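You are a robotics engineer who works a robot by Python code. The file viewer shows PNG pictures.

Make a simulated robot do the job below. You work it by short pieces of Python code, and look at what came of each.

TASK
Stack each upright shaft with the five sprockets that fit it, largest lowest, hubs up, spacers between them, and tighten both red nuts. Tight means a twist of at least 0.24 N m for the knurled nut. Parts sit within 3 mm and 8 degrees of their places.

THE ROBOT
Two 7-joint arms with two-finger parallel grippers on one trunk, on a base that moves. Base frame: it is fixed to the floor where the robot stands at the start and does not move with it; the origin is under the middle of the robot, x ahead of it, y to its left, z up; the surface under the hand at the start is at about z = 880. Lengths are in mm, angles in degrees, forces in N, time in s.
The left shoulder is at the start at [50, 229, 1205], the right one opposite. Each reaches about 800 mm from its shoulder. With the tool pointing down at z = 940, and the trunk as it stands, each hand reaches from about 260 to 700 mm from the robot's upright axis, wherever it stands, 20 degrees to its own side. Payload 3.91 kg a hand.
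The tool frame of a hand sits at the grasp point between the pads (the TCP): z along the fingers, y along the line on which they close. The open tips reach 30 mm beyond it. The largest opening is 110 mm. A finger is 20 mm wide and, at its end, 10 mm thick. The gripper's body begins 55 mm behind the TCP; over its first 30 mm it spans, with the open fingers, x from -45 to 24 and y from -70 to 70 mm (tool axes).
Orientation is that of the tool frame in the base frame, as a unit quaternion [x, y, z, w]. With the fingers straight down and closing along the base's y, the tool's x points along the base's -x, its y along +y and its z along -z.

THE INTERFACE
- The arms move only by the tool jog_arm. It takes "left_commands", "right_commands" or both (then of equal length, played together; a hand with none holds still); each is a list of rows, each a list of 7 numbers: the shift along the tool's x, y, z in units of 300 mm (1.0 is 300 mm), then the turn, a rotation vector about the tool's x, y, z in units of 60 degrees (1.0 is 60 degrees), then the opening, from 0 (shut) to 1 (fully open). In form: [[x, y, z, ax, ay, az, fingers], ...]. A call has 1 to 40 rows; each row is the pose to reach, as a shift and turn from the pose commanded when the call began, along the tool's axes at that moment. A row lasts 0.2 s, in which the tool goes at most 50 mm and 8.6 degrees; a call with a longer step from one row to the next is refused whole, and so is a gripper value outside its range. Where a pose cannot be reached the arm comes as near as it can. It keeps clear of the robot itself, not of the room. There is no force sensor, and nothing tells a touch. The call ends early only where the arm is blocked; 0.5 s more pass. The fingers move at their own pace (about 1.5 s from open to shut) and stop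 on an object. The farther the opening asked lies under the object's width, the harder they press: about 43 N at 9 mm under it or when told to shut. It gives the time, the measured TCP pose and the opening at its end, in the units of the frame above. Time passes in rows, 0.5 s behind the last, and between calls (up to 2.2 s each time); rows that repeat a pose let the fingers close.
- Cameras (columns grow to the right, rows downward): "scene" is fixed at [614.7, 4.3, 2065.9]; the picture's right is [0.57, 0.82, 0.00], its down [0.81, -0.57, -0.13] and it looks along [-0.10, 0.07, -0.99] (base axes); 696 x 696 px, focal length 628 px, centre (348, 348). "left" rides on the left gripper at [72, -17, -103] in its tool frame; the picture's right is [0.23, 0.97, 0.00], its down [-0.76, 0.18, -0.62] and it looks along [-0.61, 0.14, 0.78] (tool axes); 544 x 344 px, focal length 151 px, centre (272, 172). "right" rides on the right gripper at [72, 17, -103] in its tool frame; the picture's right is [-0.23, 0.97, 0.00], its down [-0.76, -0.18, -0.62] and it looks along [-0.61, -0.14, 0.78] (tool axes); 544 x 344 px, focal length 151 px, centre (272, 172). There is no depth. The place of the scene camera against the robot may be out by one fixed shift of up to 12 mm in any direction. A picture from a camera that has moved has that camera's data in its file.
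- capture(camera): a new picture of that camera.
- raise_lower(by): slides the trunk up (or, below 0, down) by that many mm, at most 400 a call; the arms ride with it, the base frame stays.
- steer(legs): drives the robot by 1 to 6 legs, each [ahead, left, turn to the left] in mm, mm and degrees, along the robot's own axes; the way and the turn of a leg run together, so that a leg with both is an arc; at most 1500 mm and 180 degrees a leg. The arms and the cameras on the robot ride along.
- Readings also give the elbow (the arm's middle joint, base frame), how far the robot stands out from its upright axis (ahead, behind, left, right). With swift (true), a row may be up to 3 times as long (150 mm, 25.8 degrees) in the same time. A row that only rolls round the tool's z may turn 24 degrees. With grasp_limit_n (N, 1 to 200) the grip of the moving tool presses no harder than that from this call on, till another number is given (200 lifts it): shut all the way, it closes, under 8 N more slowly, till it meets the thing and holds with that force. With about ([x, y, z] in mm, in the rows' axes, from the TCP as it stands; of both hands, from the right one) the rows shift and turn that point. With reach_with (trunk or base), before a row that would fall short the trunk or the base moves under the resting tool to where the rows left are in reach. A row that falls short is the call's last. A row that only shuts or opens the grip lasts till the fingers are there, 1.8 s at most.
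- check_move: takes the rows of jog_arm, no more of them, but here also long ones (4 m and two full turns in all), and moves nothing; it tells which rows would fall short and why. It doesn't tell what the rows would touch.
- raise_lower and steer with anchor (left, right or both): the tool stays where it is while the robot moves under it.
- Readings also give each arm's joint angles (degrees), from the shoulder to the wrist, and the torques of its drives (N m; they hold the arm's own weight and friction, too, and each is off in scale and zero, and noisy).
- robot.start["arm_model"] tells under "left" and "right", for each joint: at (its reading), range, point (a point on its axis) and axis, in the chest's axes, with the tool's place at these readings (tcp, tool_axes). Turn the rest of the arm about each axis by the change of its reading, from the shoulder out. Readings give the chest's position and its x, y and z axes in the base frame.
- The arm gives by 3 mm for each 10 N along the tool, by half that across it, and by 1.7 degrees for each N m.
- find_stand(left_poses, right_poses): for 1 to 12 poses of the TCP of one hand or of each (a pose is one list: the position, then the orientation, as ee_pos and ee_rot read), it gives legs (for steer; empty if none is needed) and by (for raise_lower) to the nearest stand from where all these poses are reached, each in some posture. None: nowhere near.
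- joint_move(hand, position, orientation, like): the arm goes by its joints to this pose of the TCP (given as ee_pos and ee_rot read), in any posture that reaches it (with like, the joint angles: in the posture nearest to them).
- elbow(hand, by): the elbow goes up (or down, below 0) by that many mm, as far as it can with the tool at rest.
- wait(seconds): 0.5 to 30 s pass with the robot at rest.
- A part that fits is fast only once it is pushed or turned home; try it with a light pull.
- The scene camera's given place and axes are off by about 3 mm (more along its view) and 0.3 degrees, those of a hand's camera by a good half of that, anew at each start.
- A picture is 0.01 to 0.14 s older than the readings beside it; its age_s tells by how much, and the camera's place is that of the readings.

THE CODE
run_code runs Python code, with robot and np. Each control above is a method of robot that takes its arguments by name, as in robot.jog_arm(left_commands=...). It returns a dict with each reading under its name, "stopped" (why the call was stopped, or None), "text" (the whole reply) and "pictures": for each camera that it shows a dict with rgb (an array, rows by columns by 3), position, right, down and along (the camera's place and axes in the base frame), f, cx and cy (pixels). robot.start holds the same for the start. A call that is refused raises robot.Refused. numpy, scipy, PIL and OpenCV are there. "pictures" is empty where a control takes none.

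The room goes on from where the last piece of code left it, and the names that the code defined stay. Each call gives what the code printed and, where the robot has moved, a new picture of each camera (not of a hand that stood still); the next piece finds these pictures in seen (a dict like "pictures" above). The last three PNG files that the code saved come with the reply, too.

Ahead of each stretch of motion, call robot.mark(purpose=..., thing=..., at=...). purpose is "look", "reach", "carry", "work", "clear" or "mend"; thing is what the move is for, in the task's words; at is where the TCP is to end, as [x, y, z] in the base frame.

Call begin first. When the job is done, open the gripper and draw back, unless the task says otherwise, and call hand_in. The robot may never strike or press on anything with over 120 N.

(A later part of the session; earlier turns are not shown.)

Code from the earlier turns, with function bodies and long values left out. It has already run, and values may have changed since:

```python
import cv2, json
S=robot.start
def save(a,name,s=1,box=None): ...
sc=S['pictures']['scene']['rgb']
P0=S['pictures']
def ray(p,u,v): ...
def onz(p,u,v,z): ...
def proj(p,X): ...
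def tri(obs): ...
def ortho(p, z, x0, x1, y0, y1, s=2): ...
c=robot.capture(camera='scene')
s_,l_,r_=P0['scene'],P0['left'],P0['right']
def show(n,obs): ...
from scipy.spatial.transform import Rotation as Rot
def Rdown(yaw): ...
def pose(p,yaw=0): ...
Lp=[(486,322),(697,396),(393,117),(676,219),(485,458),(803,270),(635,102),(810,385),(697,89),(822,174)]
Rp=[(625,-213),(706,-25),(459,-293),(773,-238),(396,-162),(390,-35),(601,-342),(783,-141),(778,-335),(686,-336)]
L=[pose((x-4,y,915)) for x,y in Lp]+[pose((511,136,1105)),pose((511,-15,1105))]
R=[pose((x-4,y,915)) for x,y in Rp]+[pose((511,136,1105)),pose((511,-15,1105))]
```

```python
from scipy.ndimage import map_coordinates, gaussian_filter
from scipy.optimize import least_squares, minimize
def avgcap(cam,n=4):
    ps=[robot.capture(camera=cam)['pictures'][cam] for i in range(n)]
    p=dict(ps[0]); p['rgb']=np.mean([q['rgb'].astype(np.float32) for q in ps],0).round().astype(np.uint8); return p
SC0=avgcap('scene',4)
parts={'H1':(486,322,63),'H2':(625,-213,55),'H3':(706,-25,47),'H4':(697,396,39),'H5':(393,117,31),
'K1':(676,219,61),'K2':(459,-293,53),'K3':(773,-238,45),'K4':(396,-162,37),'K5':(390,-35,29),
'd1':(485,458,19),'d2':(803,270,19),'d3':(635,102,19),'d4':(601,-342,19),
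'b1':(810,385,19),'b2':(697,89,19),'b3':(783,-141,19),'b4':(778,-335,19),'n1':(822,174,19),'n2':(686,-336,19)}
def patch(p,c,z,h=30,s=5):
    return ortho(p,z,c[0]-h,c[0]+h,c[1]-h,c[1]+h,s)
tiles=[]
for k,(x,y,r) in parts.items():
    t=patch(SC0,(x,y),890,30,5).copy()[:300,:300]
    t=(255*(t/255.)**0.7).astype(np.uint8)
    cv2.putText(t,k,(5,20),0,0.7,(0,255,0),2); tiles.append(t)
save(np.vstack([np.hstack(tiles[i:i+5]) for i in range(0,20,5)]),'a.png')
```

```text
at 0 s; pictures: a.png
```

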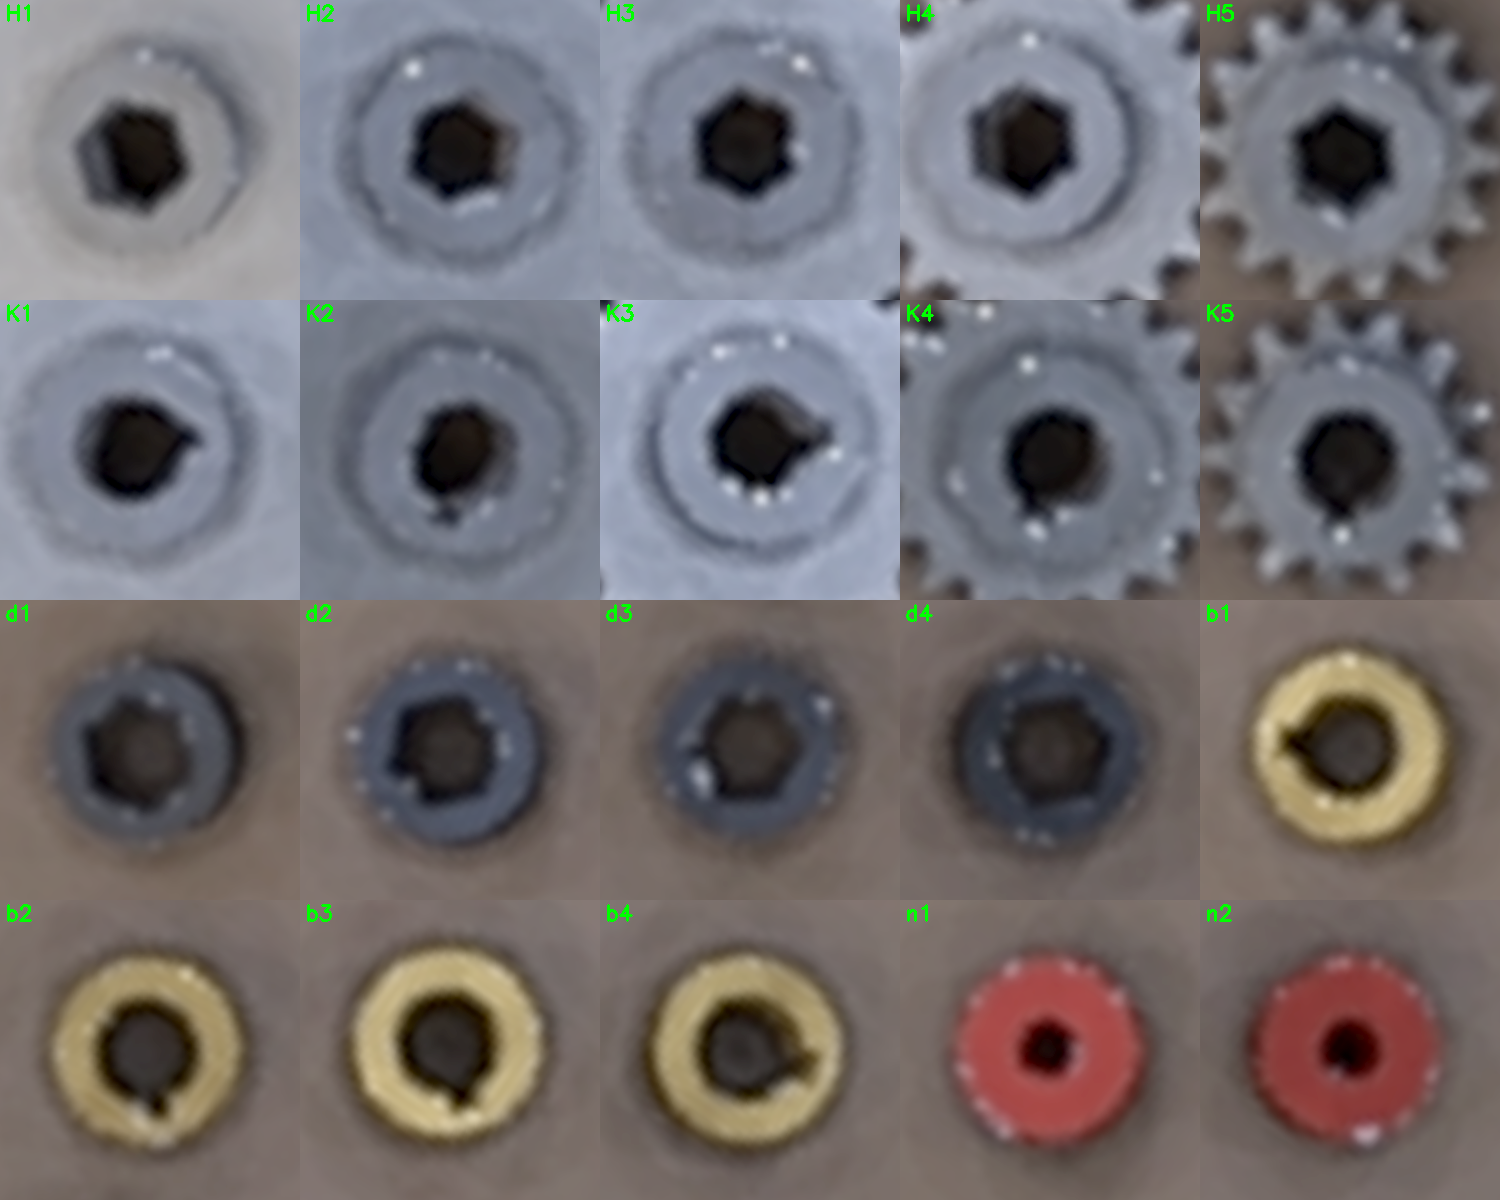

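```python
def pixels_near(p,c,z,r0,r1):
    th=np.linspace(0,2*np.pi,60); uv=proj(p,np.stack([c[0]+r1*np.cos(th),c[1]+r1*np.sin(th),np.full(60,z)],-1))
    H,W=p['rgb'].shape[:2]
    u0,v0=np.maximum(np.floor(uv.min(0)).astype(int)-1,0);u1,v1=np.minimum(np.ceil(uv.max(0)).astype(int)+1,[W,H])
    U,V=np.meshgrid(np.arange(u0,u1),np.arange(v0,v1));U=U.ravel();V=V.ravel()
    d=np.outer((U+.5-p['cx'])/p['f'],p['right'])+np.outer((V+.5-p['cy'])/p['f'],p['down'])+p['along']
    X=p['position']+d*((z-p['position'][2])/d[:,2])[:,None]
    r=np.hypot(X[:,0]-c[0],X[:,1]-c[1]);m=(r>=r0)&(r<=r1)
    return X[m,:2],p['rgb'][V[m],U[m]].astype(float),U[m],V[m]
def fit_teeth(p,c,z,Rt,N=None,w=1.0,mask=None):
    X,I,U,V=pixels_near(p,c,z,Rt-9,Rt+4)
    if mask is not None:
        m=mask(U,V,X);X=X[m];I=I[m]
    g=np.minimum(I[:,2],np.percentile(I[:,2],92))
    th=np.arctan2(X[:,1]-c[1],X[:,0]-c[0]);r=np.hypot(*(X-c).T)
    m=(r>Rt-5)&(r<Rt)
    F={n:np.sum((g[m]-g[m].mean())*np.exp(1j*n*th[m])) for n in range(10,40)}
    if N is None: N=max(F,key=lambda n:abs(F[n]))
    def res(q):
        th=np.arctan2(X[:,1]-q[1],X[:,0]-q[0]);r=np.hypot(X[:,0]-q[0],X[:,1]-q[1])
        s=1/(1+np.exp(-(q[2]+q[3]*np.cos(N*(th-q[4]))-r)/q[5]))
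        A=np.stack([s,1-s,s*np.cos(th),s*np.sin(th),(1-s)*np.cos(th),(1-s)*np.sin(th),(1-s)*(r-Rt)],1)
        return A@np.linalg.lstsq(A,g,rcond=None)[0]-g
    o=least_squares(res,[c[0],c[1],Rt-3,2.5,np.angle(F[N])/N,w*.6],x_scale=[1,1,1,1,.02,.3])
    q=o.x;return dict(c=q[:2],R=q[2],A=q[3],N=N,ph=np.degrees(q[4])%(360/N),w=q[5],rms=np.sqrt(np.mean(o.fun**2)))
TE={}
for k in parts:
    if k[0] in 'HK':
        x,y,r=parts[k];t=fit_teeth(SC0,np.array([x,y]),885,r);t=fit_teeth(SC0,t['c'],885,t['R']+3);TE[k]=t
        print(k,{a:np.round(b,2) for a,b in t.items()})
```

```text
H1 {'c': array([485.42, 323.54]), 'R': np.float64(60.28), 'A': np.float64(3.16), 'N': np.int64(30), 'ph': np.float64(9.01), 'w': np.float64(1.02), 'rms': np.float64(9.98)}
H2 {'c': array([ 624.97, -214.1 ]), 'R': np.float64(52.32), 'A': np.float64(3.31), 'N': np.int64(26), 'ph': np.float64(3.51), 'w': np.float64(1.03), 'rms': np.float64(11.35)}
H3 {'c': array([706.7 , -23.95]), 'R': np.float64(44.31), 'A': np.float64(3.17), 'N': np.int64(22), 'ph': np.float64(4.02), 'w': np.float64(0.99), 'rms': np.float64(11.28)}
H4 {'c': array([695.43, 398.35]), 'R': np.float64(37.75), 'A': np.float64(3.3), 'N': np.int64(19), 'ph': np.float64(15.66), 'w': np.float64(1.15), 'rms': np.float64(20.87)}
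H5 {'c': array([392.24, 117.99]), 'R': np.float64(28.32), 'A': np.float64(3.55), 'N': np.int64(14), 'ph': np.float64(9.08), 'w': np.float64(1.09), 'rms': np.float64(8.66)}
K1 {'c': array([676.09, 221.6 ]), 'R': np.float64(58.37), 'A': np.float64(3.31), 'N': np.int64(29), 'ph': np.float64(10.1), 'w': np.float64(1.04), 'rms': np.float64(10.51)}
K2 {'c': array([ 459.02, -293.88]), 'R': np.float64(50.18), 'A': np.float64(3.11), 'N': np.int64(25), 'ph': np.float64(4.24), 'w': np.float64(0.99), 'rms': np.float64(9.35)}
K3 {'c': array([ 773.89, -238.65]), 'R': np.float64(42.15), 'A': np.float64(3.26), 'N': np.int64(21), 'ph': np.float64(0.89), 'w': np.float64(0.99), 'rms': np.float64(12.01)}
K4 {'c': array([ 395.78, -162.14]), 'R': np.float64(34.32), 'A': np.float64(3.22), 'N': np.int64(17), 'ph': np.float64(11.74), 'w': np.float64(1.08), 'rms': np.float64(9.03)}
K5 {'c': array([388.93, -34.08]), 'R': np.float64(26.44), 'A': np.float64(3.96), 'N': np.int64(13), 'ph': np.float64(9.0), 'w': np.float64(1.05), 'rms': np.float64(10.08)}
at 0 s; pictures: none, as the robot has not moved
```

```python
def sd_hex(x,y,a,ang):  # signed distance (neg inside); ang = direction of a corner
    return np.max([x*np.cos(ang+np.pi/6+i*np.pi/3)+y*np.sin(ang+np.pi/6+i*np.pi/3) for i in range(6)],0)-a
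def sd_key(x,y,a,ang,kw=3.0,kd=4.0):
    u=x*np.cos(ang)+y*np.sin(ang);v=-x*np.sin(ang)+y*np.cos(ang)
    return np.minimum(np.hypot(x,y)-a,np.maximum.reduce([np.abs(v)-kw,u-a-kd,-u]))
def sd_round(x,y,a,ang): return np.hypot(x,y)-a
def sig(t): return 1/(1+np.exp(np.clip(-t,-40,40)))
def fit_bore(p,c,z,kind,ang0,depth=14,rout=17,a0=10.8,w=0.6,verbose=False):
    X,I,U,V=pixels_near(p,c,z,0,rout)
    g=I.mean(1); g=np.minimum(g,np.percentile(g,90))
    sd={'hex':sd_hex,'key':sd_key,'round':sd_round}[kind]
    o_=p['position']; Xb=X+(X-o_[:2])*depth/(o_[2]-z)
    def res(q):
        x=X[:,0]-q[0];y=X[:,1]-q[1]
        s=sig(-sd(x,y,q[2],q[3])/w); sb=sig(-sd(Xb[:,0]-q[0],Xb[:,1]-q[1],q[2],q[3])/w)
        fl=np.minimum(s,sb)
        A=np.stack([1-s,(1-s)*x,(1-s)*y,fl,s-fl,fl*np.hypot(x,y)**2],1)
        return A@np.linalg.lstsq(A,g,rcond=None)[0]-g
    best=None
    for a in np.atleast_1d(ang0):
        o=least_squares(res,[c[0],c[1],a0,np.radians(a)],x_scale=[1,1,1,.1],loss='soft_l1',f_scale=8)
        if best is None or o.cost<best.cost: best=o
    q=best.x
    return dict(c=q[:2],a=q[2],ang=np.degrees(q[3])%(60 if kind=='hex' else 360),rms=np.sqrt(np.mean(best.fun**2)))
BO={}
for k,(x,y,r) in parts.items():
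    kind='hex' if k[0] in 'Hd' else 'key' if k[0] in 'Kb' else 'round'
    z=899 if k[0] in 'HK' else 894
    c=TE[k]['c'] if k in TE else np.array([x,y])
    b=fit_bore(SC0,c,z,kind,np.arange(0,60,20) if kind=='hex' else np.arange(0,360,20) if kind=='key' else 0,depth=z-880,a0=6 if kind=='round' else 10.8);BO[k]=b
    ex=''
    if k in TE:
        t=TE[k];per=360/t['N']
        cand=[(t['ph']+i*per) for i in range(t['N'])]
        M=60 if kind=='hex' else 360
        ex=sorted(np.round([(a-b['ang']+M/2)%M-M/2 for a in cand],1),key=abs)[:3]
    print(k,{a:np.round(v,2) for a,v in b.items()},ex)
```

```text
H1 {'c': array([485.35, 323.33]), 'a': np.float64(10.44), 'ang': np.float64(16.19), 'rms': np.float64(4.74)} [np.float64(4.8), np.float64(4.8), np.float64(4.8)]
H2 {'c': array([ 624.95, -213.93]), 'a': np.float64(9.97), 'ang': np.float64(51.35), 'rms': np.float64(7.67)} [np.float64(-1.7), np.float64(-1.7), np.float64(2.9)]
H3 {'c': array([706.41, -23.72]), 'a': np.float64(9.77), 'ang': np.float64(5.44), 'rms': np.float64(7.19)} [np.float64(-1.4), np.float64(-1.4), np.float64(4.0)]
H4 {'c': array([698.01, 398.66]), 'a': np.float64(10.26), 'ang': np.float64(5.74), 'rms': np.float64(5.48)} [np.float64(0.4), np.float64(-2.7), np.float64(3.6)]
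H5 {'c': array([392.66, 117.87]), 'a': np.float64(9.89), 'ang': np.float64(7.34), 'rms': np.float64(5.63)} [np.float64(1.7), np.float64(1.7), np.float64(-6.8)]
K1 {'c': array([675.87, 221.71]), 'a': np.float64(10.81), 'ang': np.float64(283.67), 'rms': np.float64(6.4)} [np.float64(-0.5), np.float64(12.0), np.float64(-12.9)]
K2 {'c': array([ 458.95, -293.97]), 'a': np.float64(10.63), 'ang': np.float64(163.14), 'rms': np.float64(5.91)} [np.float64(-0.5), np.float64(13.9), np.float64(-14.9)]
K3 {'c': array([ 774.25, -238.47]), 'a': np.float64(10.18), 'ang': np.float64(273.67), 'rms': np.float64(8.87)} [np.float64(1.5), np.float64(-15.6), np.float64(18.6)]
K4 {'c': array([ 395.94, -161.91]), 'a': np.float64(10.2), 'ang': np.float64(159.99), 'rms': np.float64(7.88)} [np.float64(-0.0), np.float64(-21.2), np.float64(21.2)]
K5 {'c': array([389.11, -34.26]), 'a': np.float64(10.44), 'ang': np.float64(172.19), 'rms': np.float64(7.27)} [np.float64(3.0), np.float64(-24.7), np.float64(30.7)]
d1 {'c': array([484.52, 459.07]), 'a': np.float64(10.19), 'ang': np.float64(9.42), 'rms': np.float64(4.14)} 
d2 {'c': array([802.2 , 270.45]), 'a': np.float64(10.19), 'ang': np.float64(45.47), 'rms': np.float64(4.95)} 
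d3 {'c': array([635.35, 102.98]), 'a': np.float64(10.31), 'ang': np.float64(30.87), 'rms': np.float64(4.39)} 
d4 {'c': array([ 600.87, -342.17]), 'a': np.float64(10.05), 'ang': np.float64(40.87), 'rms': np.float64(3.55)} 
b1 {'c': array([810.24, 384.27]), 'a': np.float64(10.51), 'ang': np.float64(86.75), 'rms': np.float64(10.89)} 
b2 {'c': array([697.24,  90.14]), 'a': np.float64(11.12), 'ang': np.float64(193.45), 'rms': np.float64(8.5)} 
b3 {'c': array([ 784.24, -140.07]), 'a': np.float64(10.64), 'ang': np.float64(197.1), 'rms': np.float64(10.02)} 
b4 {'c': array([ 777.82, -333.29]), 'a': np.float64(10.64), 'ang': np.float64(253.59), 'rms': np.float64(9.52)} 
n1 {'c': array([821.06, 173.73]), 'a': np.float64(6.0), 'ang': np.float64(0.0), 'rms': np.float64(2.96)} 
n2 {'c': array([ 686.11, -334.75]), 'a': np.float64(5.98), 'ang': np.float64(0.0), 'rms': np.float64(2.96)}
at 0 s; pictures: none, as the robot has not moved
```

```python
t=fit_teeth(SC0,BO['H4']['c'],885,39.3,N=18);TE['H4']=t;print(t)
AM=S['arm_model']
def fk(hand,q):
    m=AM[hand];R=np.eye(3);t=np.zeros(3);pts=[];axs=[]
    for i in range(7):
        a=np.array(m['axis'][i]);a=a/np.linalg.norm(a);p=np.array(m['point'][i])
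        pts.append(R@p+t);axs.append(R@a)
        Ri=Rot.from_rotvec(a*np.radians(q[i]-m['at'][i])).as_matrix()
        t=R@(p-Ri@p)+t;R=R@Ri
    return R@np.array(m['tcp'])+t,R@np.array(m['tool_axes']).T,np.array(pts),np.array(axs)
def ik(hand,p,Rm,q0,it=60):
    rg=np.array(AM[hand]['range']);q=np.array(q0,float)
    for k in range(it):
        x,R,pts,axs=fk(hand,q)
        e=np.r_[p-x,200*Rot.from_matrix(Rm@R.T).as_rotvec()]
        if np.linalg.norm(e)<0.3:break
        J=np.vstack([np.cross(axs,x-pts).T,200*axs.T])
        free=np.ones(7)
        for _ in range(3):
            Jf=J*free;dq=np.degrees(Jf.T@np.linalg.solve(Jf@Jf.T+100*np.eye(6),e))
            bad=((q>=rg[:,1]-1e-6)&(dq>0))|((q<=rg[:,0]+1e-6)&(dq<0))
            if not bad.any():break
            free[bad]=0
        dq*=min(1,15/max(np.abs(dq).max(),1e-9));q=np.clip(q+dq,rg[:,0],rg[:,1])
    return q,np.linalg.norm(e)
ST=dict(S)
def cur(h): return np.array(ST[h+'_ee_pos'],float),Rot.from_quat(ST[h+'_ee_rot'])
def rel_row(p0,R0,p,R,g):
    return list(R0.inv().apply(np.array(p)-p0)/300)+list(np.degrees((R0.inv()*R).as_rotvec())/60)+[g]
p0,R0=cur('left')
r=robot.check_move(left_commands=[rel_row(p0,R0,(818-185,174,912),Rdown(0),0.6)]);print(r)
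r=robot.check_move(left_commands=[rel_row(p0,R0,(388-185,117,1050),Rdown(0),0.6),rel_row(p0,R0,(388-185,117,915),Rdown(0),0.6)]);print(r['text'])
r=robot.check_move(left_commands=[rel_row(p0,R0,(511-185,-15,1105),Rdown(0),0.6),rel_row(p0,R0,(511-185,-15,1000),Rdown(0),0.6)]);print(r['text'])
for h in ['left','right']:
    print(h,fk(h,AM[h]['at'])[2])
```

```text
{'c': array([698.18076651, 399.02082264]), 'R': np.float64(36.14364005753397), 'A': np.float64(3.313983129914862), 'N': 18, 'ph': np.float64(15.816147295390454), 'w': np.float64(1.0334983354233687), 'rms': np.float64(11.010712980404822)}
{'stopped': None, 'text': 'left hand would fall short: row 1 (row 1: joint 1, 2 at its end (1 is at the shoulder); short by 175.0 mm and 0.0 degrees; another posture of the arm reaches the last pose; with reach_with the robot looks for a place from which the rows are in reach)', 'left hand would fall short': 'row 1 (row 1: joint 1, 2 at its end (1 is at the shoulder); short by 175.0 mm and 0.0 degrees; another posture of the arm reaches the last pose; with reach_with the robot looks for a place from which the rows are in reach)', 'pictures': {}}
left hand would fall short: row 1, 2 (row 1: joint 4 at its end (1 is at the shoulder); short by 69.0 mm and 0.0 degrees; the last pose is in reach with the trunk moved by -300.0 mm; with reach_with the robot looks for a place from which the rows are in reach)
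left hand would fall short: row 1, 2 (row 1: joint 2 at its end (1 is at the shoulder); short by 122.0 mm and 1.0 degrees; another posture of the arm reaches the last pose; with reach_with the robot looks for a place from which the rows are in reach)
left [[ 50.  164.6   0. ]
 [ 50.  229.    0. ]
 [ 68.4 292.   65.9]
 [127.8 428.7 224.9]
 [204.9 370.5 241.9]
 [349.5 226.7 246.1]
 [349.6 226.7 191.1]]
right [[  50.  -164.6    0. ]
 [  50.  -229.     0. ]
 [ 123.5 -280.9   23.5]
 [ 303.  -386.4   87.8]
 [ 343.9 -311.   135.3]
 [ 394.7 -133.5  222.2]
 [ 394.6 -133.5  167.2]]
at 0 s; pictures: scene
```

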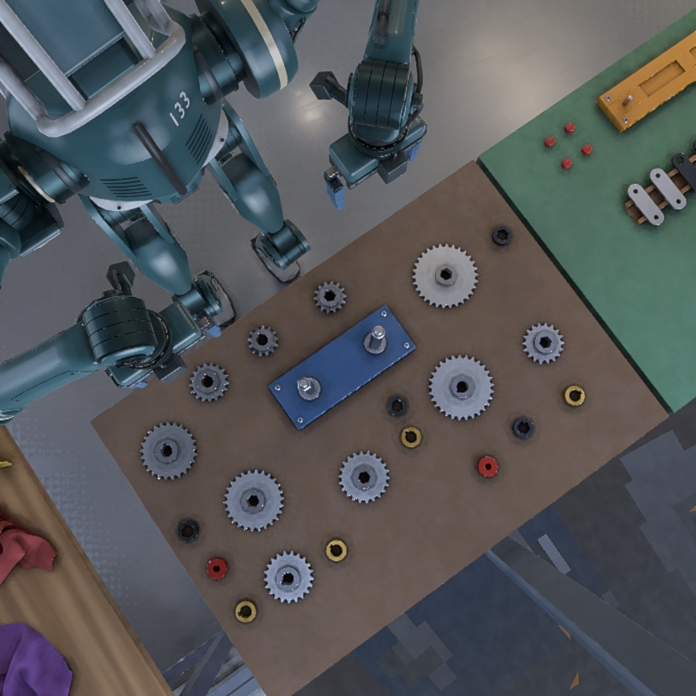

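```python
def Raz(az): return Rdown(az-180)   # tool x (camera side) points to azimuth az
rng=np.random.default_rng(0)
def allik(h,p,az,n=60,dx=190,dz=0):
    rg=np.array(AM[h]['range']);out=[]
    for i in range(n):
        q0=rg[:,0]+rng.random(7)*(rg[:,1]-rg[:,0])
        q,e=ik(h,np.array(p,float)-[dx,0,1205+dz],Raz(az).as_matrix(),q0)
        if e<0.5: out.append((np.min(np.minimum(q-rg[:,0],rg[:,1]-q)),q))
    out.sort(key=lambda t:-t[0]);return out
for nm,h,p,az in [('H1hover','left',(482,323,1100),-90),('H1','left',(482,323,915),-90),('hexsh','left',(511,-15,1105),-90),('n1','left',(817,174,912),0),('b1','left',(806,384,912),0),('H5','left',(388,118,915),0),('K4','right',(392,-162,915),0),('rsh','right',(511,137,1105),60)]:
    o=allik(h,p,az);print(nm,len(o))
    seenb=set()
    for m,q in o:
        b=(q[1]>90,q[5]>0)
        if b in seenb: continue
        seenb.add(b);print('   ',round(m),np.round(q),np.round(fk(h,q)[2][3]))
```

```text
H1hover 35
    10 [ -1. 105.  14. 134. -70.  88. -44.] [ 71. 527.  86.]
    10 [109.  85. -89. 134. -75. 103. -39.] [ 92. 536.  14.]
    10 [ -1. 105.  15. 134. 110. -89. 136.] [ 71. 527.  84.]
    10 [  89.   85.  -69.  134.  104. -104.  141.] [ 95. 536.   6.]
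H1 29
    11 [   1.   74.  -17.  133. -113.   90.  -44.] [ 70. 526. -90.]
    11 [ -39.  117.    6.  133. -100.   49.  -32.] [156. 504.  98.]
    11 [  1.  75. -18. 133.  68. -89. 136.] [ 71. 526. -88.]
    0 [-40. 147.  -8. 133.  87. -19. 154.] [232. 400. 184.]
hexsh 16
    32 [ 119.   13. -100.  112.  -64.   77.    3.] [319. 280. 147.]
    3 [ 141.    5. -120.  112.  137.  -59.  169.] [255. 241. 233.]
n1 27
    36 [  83.   13. -100.   39.  -85.   78.   25.] [353. 282. -40.]
    17 [  85.   13. -106.   39.  101.  -75. -155.] [355. 281. -31.]
b1 24
    32 [  76.   31.  -78.   34. -100.   83.    2.] [318. 374. -61.]
    23 [ 73.  -0.  68.  34. -63. -88. 149.] [349. 246. -81.]
H5 0
K4 0
rsh 15
    14 [110.  -9. -92.  89. -70.  86.  36.] [ 335. -163.  105.]
    12 [  94.  -10.  -77.   89.   93. -103. -140.] [ 351. -155.   24.]
at 0 s; pictures: none, as the robot has not moved
```

```python
q0=np.array(S['left_joint angles'])
best=[]
for az in [180]:
  for m,q in allik('left',(482,323,1100),az,n=150,dx=0):
    if q[5]<0 and q[1]<70:
        path=[fk('left',q0+(q-q0)*t) for t in np.linspace(0,1,21)]
        xs=np.array([p[0] for p in path])+[0,0,1205]
        tilt=max(np.degrees(np.arccos(-p[1][2,2])) for p in path)
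        lin=xs[0]+np.outer(np.linspace(0,1,21),xs[-1]-xs[0])
        best.append((np.linalg.norm(xs-lin,axis=1).max(),tilt,xs[:,2].min(),m,q,path[-1][2][3]))
best.sort(key=lambda t:t[0])
for b in best[:14]: print(np.round(b[:4]),np.round(b[4]),np.round(b[5]))
```

```text
code10:9: RuntimeWarning: invalid value encountered in arccos
  tilt=max(np.degrees(np.arccos(-p[1][2,2])) for p in path)
[ 163.   44. 1067.    0.] [ 139.   44. -147.   93.  123.  -73.   26.] [215. 437. 162.]
[1.640e+02 4.300e+01 1.068e+03 1.000e+00] [ 138.   44. -146.   93.  123.  -73.   27.] [215. 438. 160.]
[ 167.   42. 1070.    4.] [ 137.   46. -143.   93.  121.  -75.   28.] [215. 443. 153.]
[ 168.   41. 1070.    5.] [ 136.   46. -142.   93.  120.  -76.   28.] [215. 445. 150.]
[ 168.   41. 1071.    5.] [ 136.   47. -142.   93.  120.  -76.   28.] [215. 446. 149.]
[ 173.   38. 1074.   11.] [ 132.   49. -136.   93.  116.  -79.   30.] [216. 455. 133.]
[ 174.   38. 1075.   13.] [ 132.   50. -134.   93.  115.  -80.   30.] [217. 457. 129.]
[ 175.   37. 1076.   14.] [ 131.   50. -133.   93.  114.  -80.   31.] [217. 459. 126.]
[ 178.   36. 1078.   18.] [ 128.   52. -129.   93.  112.  -83.   32.] [218. 463. 116.]
[ 182.   33. 1080.   26.] [ 123.   54. -121.   93.  109.  -86.   33.] [220. 470.  99.]
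[ 186.   30. 1083.   26.] [ 118.   56. -113.   93.  105.  -89.   34.] [222. 474.  82.]
[ 192.   24. 1088.   16.] [102.  57. -91.  93.  97. -99.  36.] [230. 480.  37.]
[ 193.   23. 1089.   15.] [  99.   57.  -87.   93.   95. -100.   36.] [231. 480.  29.]
[ 194.   22. 1089.   13.] [  96.   57.  -83.   93.   94. -102.   36.] [233. 479.  22.]
at 0 s; pictures: none, as the robot has not moved
```

```python
q1=np.array([118,56,-113,93,105,-89,34.])
for t in np.linspace(0,1,11):
    x,R,pts,_=fk('left',q0+(q1-q0)*t);print(np.round(x+[0,0,1205]),np.round(R[:,2],2),np.round(pts[3]+[0,0,1205]))
CMD={'left':None,'right':None}; GRIP={'left':1.0,'right':1.0}
LOG=[]   # (tag, hand, picture, readings)
def azof(R): 
    x=R.as_matrix()[:,0];return np.degrees(np.arctan2(x[1],x[0]))
def wrap(a,m=360): return (a+m/2)%m-m/2
def upd(r):
    for k,v in r.items():
        if k!='pictures': ST[k]=v
def status(h):
    p,R=cur(h);z=R.as_matrix()[:,2]
    s=f"{h} meas {np.round(p,1)} az {azof(R):.1f} tilt {np.round(np.degrees(z[:2]),2)} w {ST[h+'_gripper_width']} q {np.round(ST[h+'_joint angles']).astype(int)} tq {ST[h+'_joint torques']}"
    if CMD[h] is not None: s+=f" | meas-cmd {np.round(p-CMD[h][0],1)} daz {wrap(azof(R)-CMD[h][1]):.1f}"
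    print(s,'| chest',ST['chest position'],'t',ST['clock'],'stopped',ST['stopped'])
def plan(h,wps,smooth=2.0,start=None):
    # wps: dicts with p, az (absolute, unwrapped), g (mm), v (mm per row); returns rows and samples
    p,az=CMD[h] if start is None else start;g=GRIP[h]*110
    K=[np.r_[p,az,g]];T=[0.]
    for w in wps:
        k=K[-1].copy()
        if 'p' in w:k[:3]=w['p']
        if 'z' in w:k[2]=w['z']
        if 'az' in w:k[3]=w['az']
        if 'g' in w:k[4]=w['g']
        d=k-K[-1]
        T.append(T[-1]+max(np.linalg.norm(d[:3])/w.get('v',44),abs(d[3])/w.get('w',8.0),abs(d[4])/14,w.get('n',0),1e-3));K.append(k)
    K=np.array(K);T=np.array(T);tot=T[-1]+smooth;n=int(np.ceil(tot-1e-6))
    ts=np.arange(1,n+1)*tot/n
    off=np.linspace(-smooth,0,21)
    Q=np.stack([np.mean([np.interp(ts+o,T,K[:,j]) for o in off],0) for j in range(5)],1)
    Q[-1]=K[-1]
    return Q
def rows_of(h,Q):
    p0,a0=CMD[h];R0=Raz(a0)
    return [[float(v) for v in list(R0.inv().apply(q[:3]-p0)/300)+[0,0,-(q[3]-a0)/60,min(1,max(0,q[4]/110))]] for q in Q]
def play(h,Q,**kw):
    for i in range(0,len(Q),40):
        q=Q[i:i+40]
        r=robot.jog_arm(**{h+'_commands':rows_of(h,q)},**kw);upd(r)
        CMD[h]=(q[-1,:3].copy(),q[-1,3]);GRIP[h]=min(1,max(0,q[-1,4]/110))
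        if r['stopped'] or 'short' in r['text']:
            print('!!!',r['text']);raise RuntimeError('stopped')
    return r
def check(h,Q):
    t=robot.check_move(**{h+'_commands':rows_of(h,Q[:40])})['text'];return t
def move(h,wps,smooth=2.0,chk=True,**kw):
    Q=plan(h,wps,smooth)
    if chk:
        t=check(h,Q)
        if 'short' in t and 'row' in t: print('CHECK:',t);raise RuntimeError('check failed')
    r=play(h,Q,**kw);status(h);return r
def snap(h,tag):
    p=avgcap(h,3);p['tag']=tag;p['hand']=h
    if h!='scene':
        p['ee']=cur(h);p['w']=ST[h+'_gripper_width'];p['cmd']=CMD[h]
    p['base']=ST['robot x, y, heading'];LOG.append(p);return p
for h in ['left','right']:
    p=snap(h,'start')
CMD['right']=(np.array(S['right_ee_pos']),180.)
print(check('right',plan('right',[dict(p=(621,-214,1000),az=90,g=64)])))
```

```text
[ 350.  227. 1261.] [ 0.  0. -1.] [ 128.  429. 1430.]
[ 353.  308. 1273.] [ 0.1  -0.07 -0.99] [  75.  463. 1408.]
[ 346.  376. 1264.] [ 0.17 -0.16 -0.97] [  37.  492. 1370.]
[ 342.  423. 1234.] [ 0.21 -0.26 -0.94] [  18.  515. 1323.]
[ 348.  443. 1193.] [ 0.22 -0.36 -0.91] [  20.  530. 1274.]
[ 366.  437. 1151.] [ 0.19 -0.44 -0.88] [  41.  538. 1233.]
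[ 391.  412. 1118.] [ 0.14 -0.49 -0.86] [  76.  539. 1207.]
[ 419.  376. 1096.] [ 0.07 -0.47 -0.88] [ 120.  532. 1198.]
[ 443.  343. 1086.] [ 0.01 -0.39 -0.92] [ 163.  518. 1210.]
[ 464.  322. 1087.] [-0.01 -0.23 -0.97] [ 199.  499. 1241.]
[ 483.  323. 1102.] [ 0.02 -0.01 -1.  ] [ 220.  476. 1287.]
every row is in reach
at 0 s; pictures: scene
```

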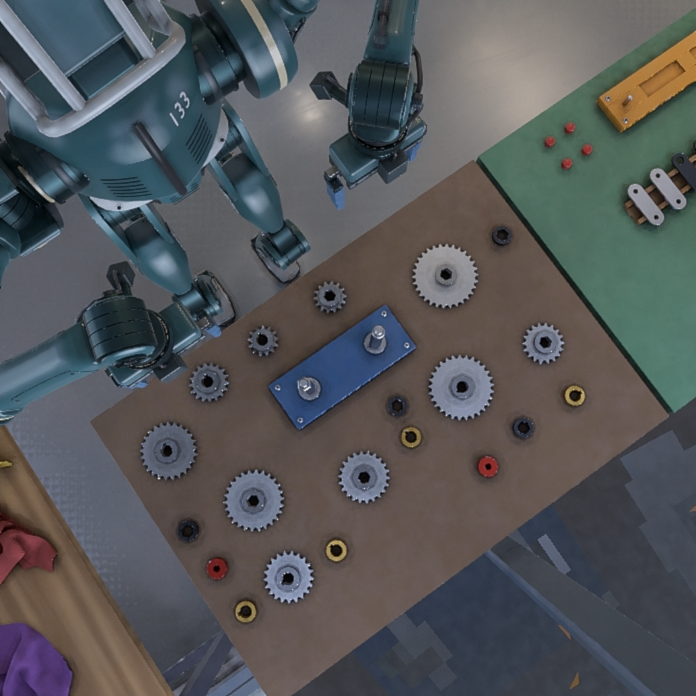

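```python
robot.mark(purpose='reach',thing='largest hex-bore sprocket',at=[482,323,1100])
r=robot.joint_move(hand='left',position=[482,323,1100],orientation=list(Raz(180).as_quat()),like=[118,56,-113,93,105,-89,34]);upd(r)
print(r['text'])
CMD['left']=(np.array([482,323,1100.]),180.)
status('left')
p=snap('left','H1 high');save(p['rgb'],'a.png',3,(0,0,544,220))
```

```text
clock: 4.9
left_ee_pos: [481.4, 322.2, 1099.3]
left_ee_rot: [0.0, 1.0, -0.003, 0.0]
left_gripper_width: 109.8
left_joint angles: [113.1, 56.7, -106.5, 92.7, 102.9, -92.2, 34.5]
left_joint torques: [12.19, -3.26, 4.86, -0.99, 0.01, -0.03, -0.04]
left_elbow: [224.8, 475.9, 1269.8]
right_ee_pos: [393.9, -133.3, 1236.5]
right_ee_rot: [0.001, 1.0, 0.001, -0.001]
right_gripper_width: 109.8
right_joint angles: [107.4, 33.9, -70.1, 100.5, -68.4, 115.3, -105.8]
right_joint torques: [10.69, -0.79, 5.07, -2.19, -0.11, -0.11, -0.02]
right_elbow: [303.7, -388.2, 1292.1]
trunk travel left (down, up): [-425.0, 78.0]
robot x, y, heading: [-0.0, 0.5, -0.0]
stands out: [529.0, 295.0, 545.0, 454.0]
chest position: [-0.3, 0.8, 1206.1]
chest axes: [[1.0, 0.0, 0.0], [0.0, 1.0, 0.0], [0.0, 0.0, 1.0]]
left meas [ 481.4  322.2 1099.3] az 180.0 tilt [ 0.   -0.34] w 109.8 q [ 113   57 -106   93  103  -92   34] tq [12.19, -3.26, 4.86, -0.99, 0.01, -0.03, -0.04] | meas-cmd [-0.6 -0.8 -0.7] daz 0.0 | chest [-0.3, 0.8, 1206.1] t 4.9 stopped None
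at 5 s; pictures: scene, left, a.png
```

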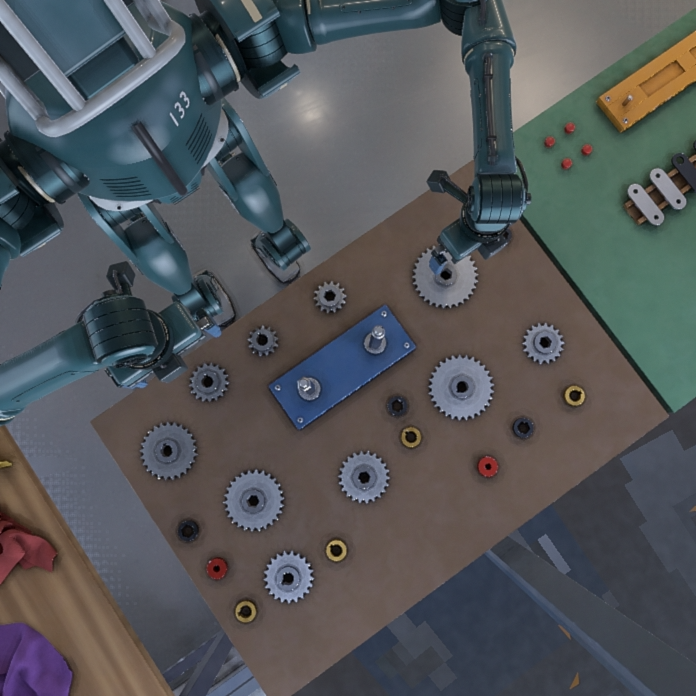

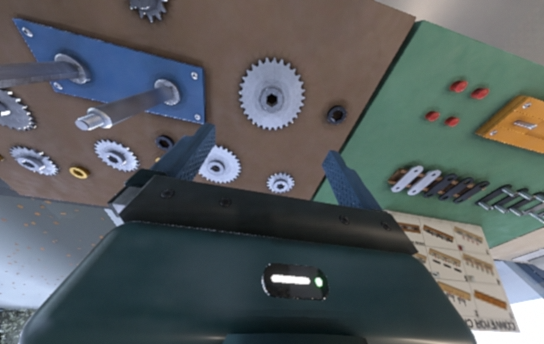

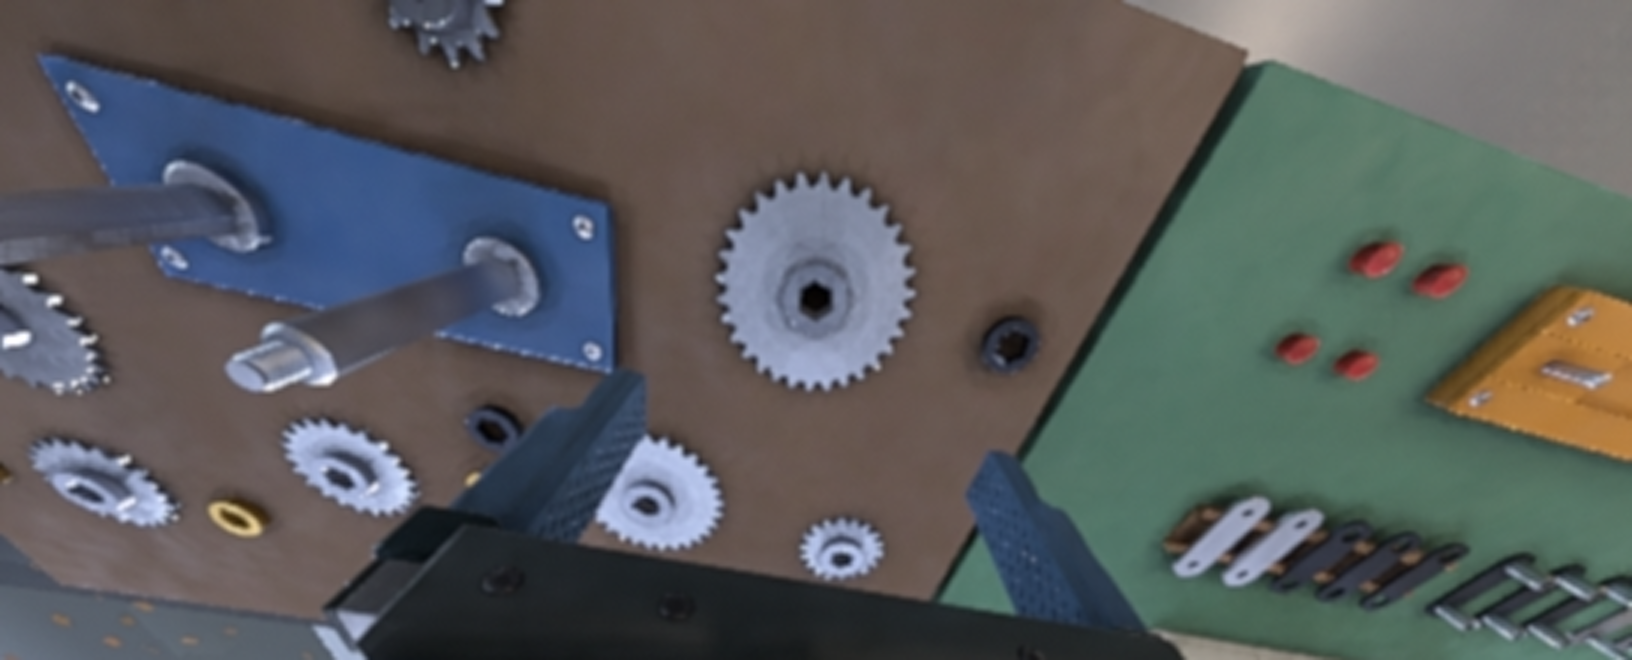

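```python
for q in [LOG[0],LOG[1],LOG[2]]:
    t=fit_teeth(q,np.array([480,321.]),885,63,N=30,w=2);t=fit_teeth(q,t['c'],885,63,N=30,w=2)
    b=fit_bore(q,t['c'],899,'hex',[15],depth=19,w=1)
    print(q['hand'],q['tag'],np.round(t['c'],1),round(t['R'],2),round(t['ph'],1),'bore',np.round(b['c'],1),round(b['a'],1),round(b['ang'],1))
robot.mark(purpose='reach',thing='largest hex-bore sprocket',at=[481,322,950])
r=move('left',[dict(p=(481,322,950),g=66)])
p=snap('left','H1 hover');save(p['rgb'],'a.png',5,(140,20,420,230))
save(patch(p,(481,322),899,70,7),'b.png')
```

```text
left start [480.3 321.5] 61.26 8.6 bore [479.6 321.1] 9.8 21.6
right start [481.4 322. ] 59.95 9.0 bore [480.4 320.3] 10.7 17.9
left H1 high [479.3 322.1] 60.92 8.8 bore [479.  322.1] 9.9 14.8
left meas [480.4 322.3 951. ] az -179.9 tilt [0. 0.] w 66.0 q [  99   56 -114   94   94  -73   36] tq [12.06, -1.09, 4.54, -0.22, -0.09, 0.05, 0.02] | meas-cmd [-0.6  0.3  1. ] daz 0.1 | chest [-0.1, -0.1, 1202.9] t 6.9 stopped None
at 7 s; pictures: scene, left, a.png, b.png
```

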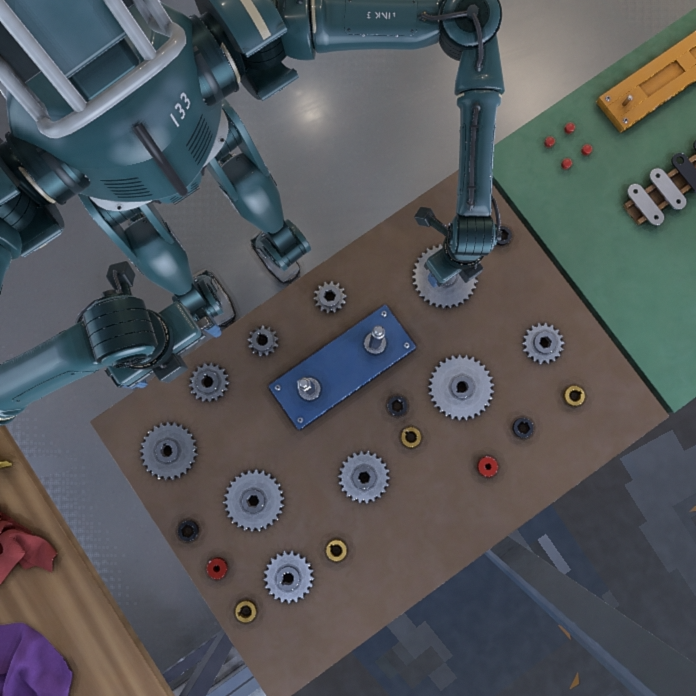

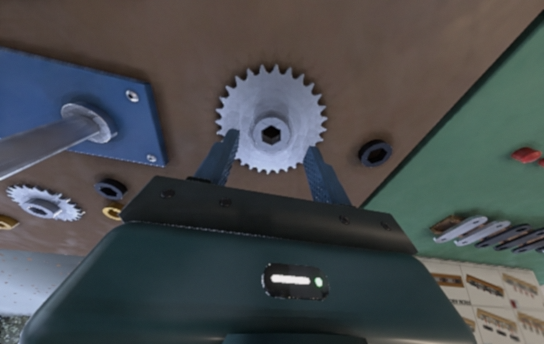

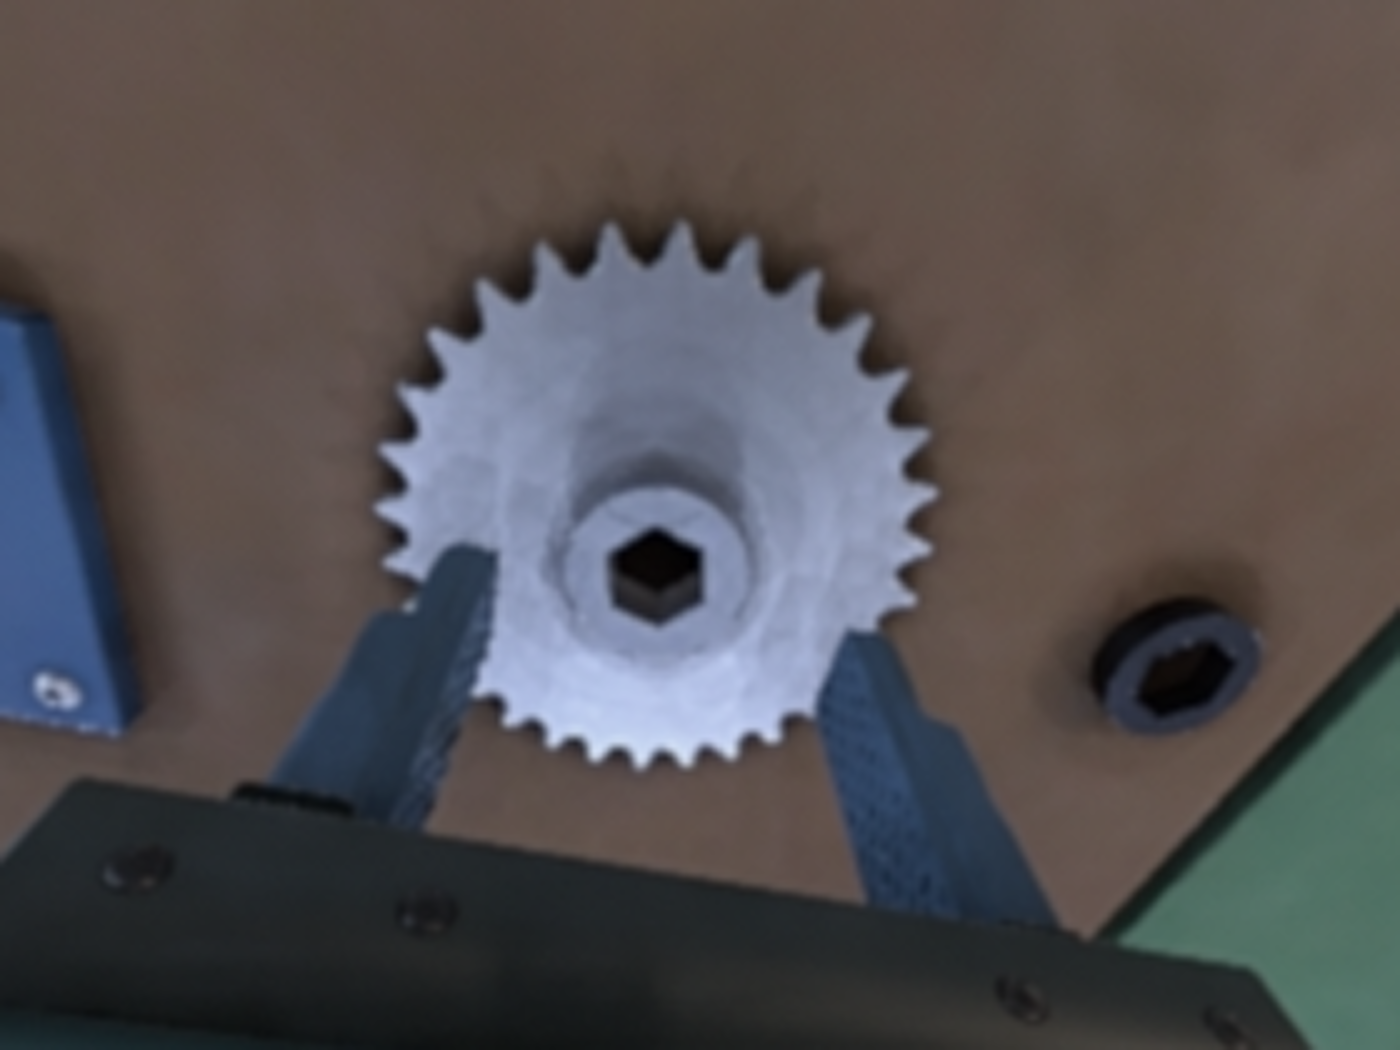

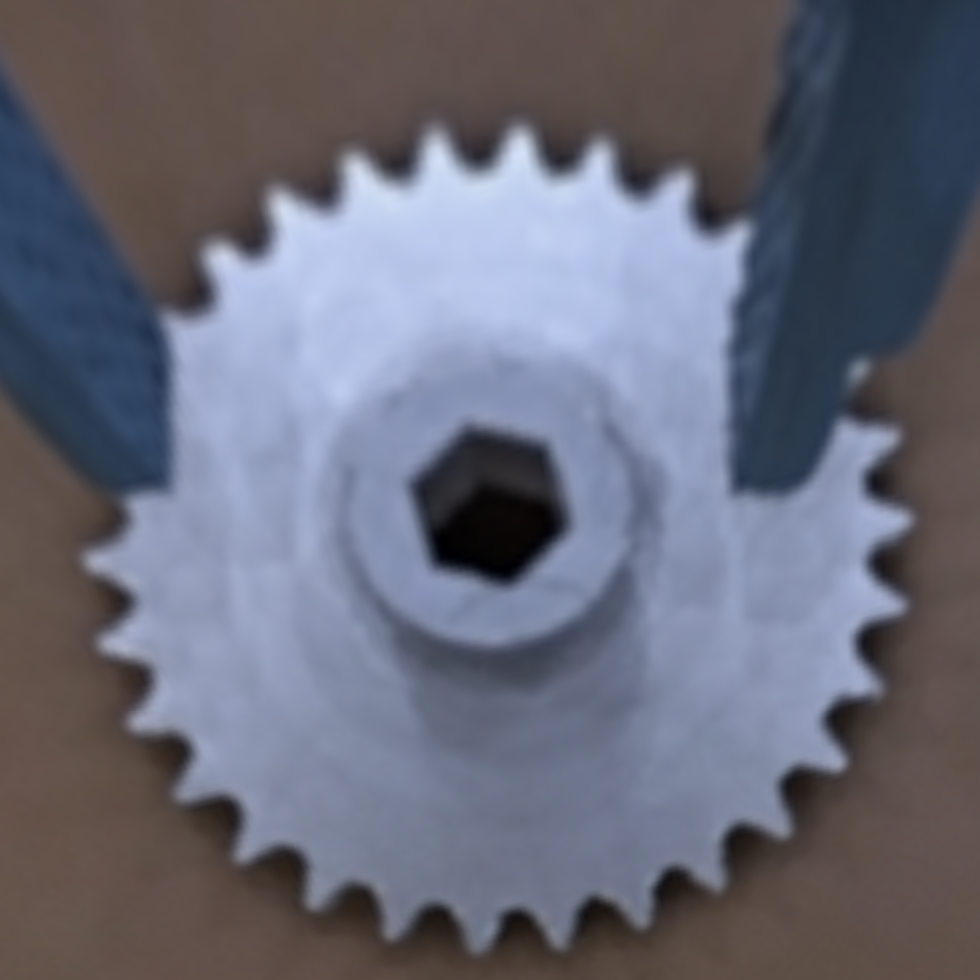

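```python
def camR(p): 
    M=np.stack([p['right'],p['down'],p['along']],1);U,_,Vt=np.linalg.svd(M);return U@Vt
MOUNT={}
for h in ['left','right']:
    ps=[p for p in LOG if p['hand']==h]
    Rm=Rot.from_matrix(np.array([p['ee'][1].as_matrix().T@camR(p) for p in ps])).mean().as_matrix()
    tm=np.mean([p['ee'][1].inv().apply(p['position']-p['ee'][0]) for p in ps],0)
    print(h,np.round(tm,2),np.round(Rm.T,4).tolist());MOUNT[h]=(tm,Rm)
CAL={'left':np.zeros(7),'right':np.zeros(7),'scene':np.zeros(7)}
def corr(p,c=None,e=None):
    c=CAL[p['hand']] if c is None else c
    R=camR(p);q=dict(p);pos=p['position']+R@c[:3];R=R@Rot.from_rotvec(np.radians(c[3:6])).as_matrix()
    if e is not None:
        pos=pos+e[:3];R=Rot.from_rotvec(np.radians(e[3:6])).as_matrix()@R
    q['position']=pos;q['right'],q['down'],q['along']=R.T;q['f']=p['f']*(1+c[6]/100);q['raw']=p;return q
def toolpose(p):
    p=p.get('raw',p);tm,Rm=MOUNT[p['hand']];R=camR(p)@Rm.T;return p['position']-R@tm,R
def selfmask(p,m=3):
    # True where the view is free of the own gripper
    tm,Rm=MOUNT[p['hand']];H,W=p['rgb'].shape[:2];U,V=np.meshgrid(np.arange(W)+.5,np.arange(H)+.5)
    d=np.stack([(U-p['cx'])/p['f'],(V-p['cy'])/p['f'],np.ones_like(U)],-1)@Rm.T
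    w=p['w']/2;occ=np.zeros((H,W),bool)
    boxes=[((-10,w+1.5,0),(10,w+12,30)),((-12,w+1.5,-55),(12,w+20,3)),((-45,-72,-90),(26,72,-55)),((-14,w,-70),(14,w+27,-45))]
    boxes+=[((a[0],-b[1],a[2]),(b[0],-a[1],b[2])) for a,b in boxes]
    for a,b in boxes:
        t0=(np.array(a)-m-tm)/d;t1=(np.array(b)+m-tm)/d
        occ|=np.minimum(t0,t1).max(-1)<np.maximum(t0,t1).min(-1)
    occ[V>215]=True
    return ~occ
SC0['hand']='scene';SC0['tag']='start'
ims=[]
for p in LOG:
    m=selfmask(p,2);a=p['rgb'].copy();a[~m]=a[~m]*[1,0.5,0.5]+[60,0,0];ims.append(a[:230])
save(np.vstack([np.hstack(ims[:2]),np.hstack(ims[2:4])]),'a.png',1.5)
```

```text
left [  71.99  -15.91 -103.72] [[0.2269, 0.9739, -0.0002], [-0.7616, 0.1774, -0.6233], [-0.607, 0.1416, 0.782]]
right [  71.64   18.17 -105.76] [[-0.2274, 0.9738, 0.0006], [-0.7621, -0.1775, -0.6227], [-0.6063, -0.142, 0.7825]]
at 7 s; pictures: a.png
```

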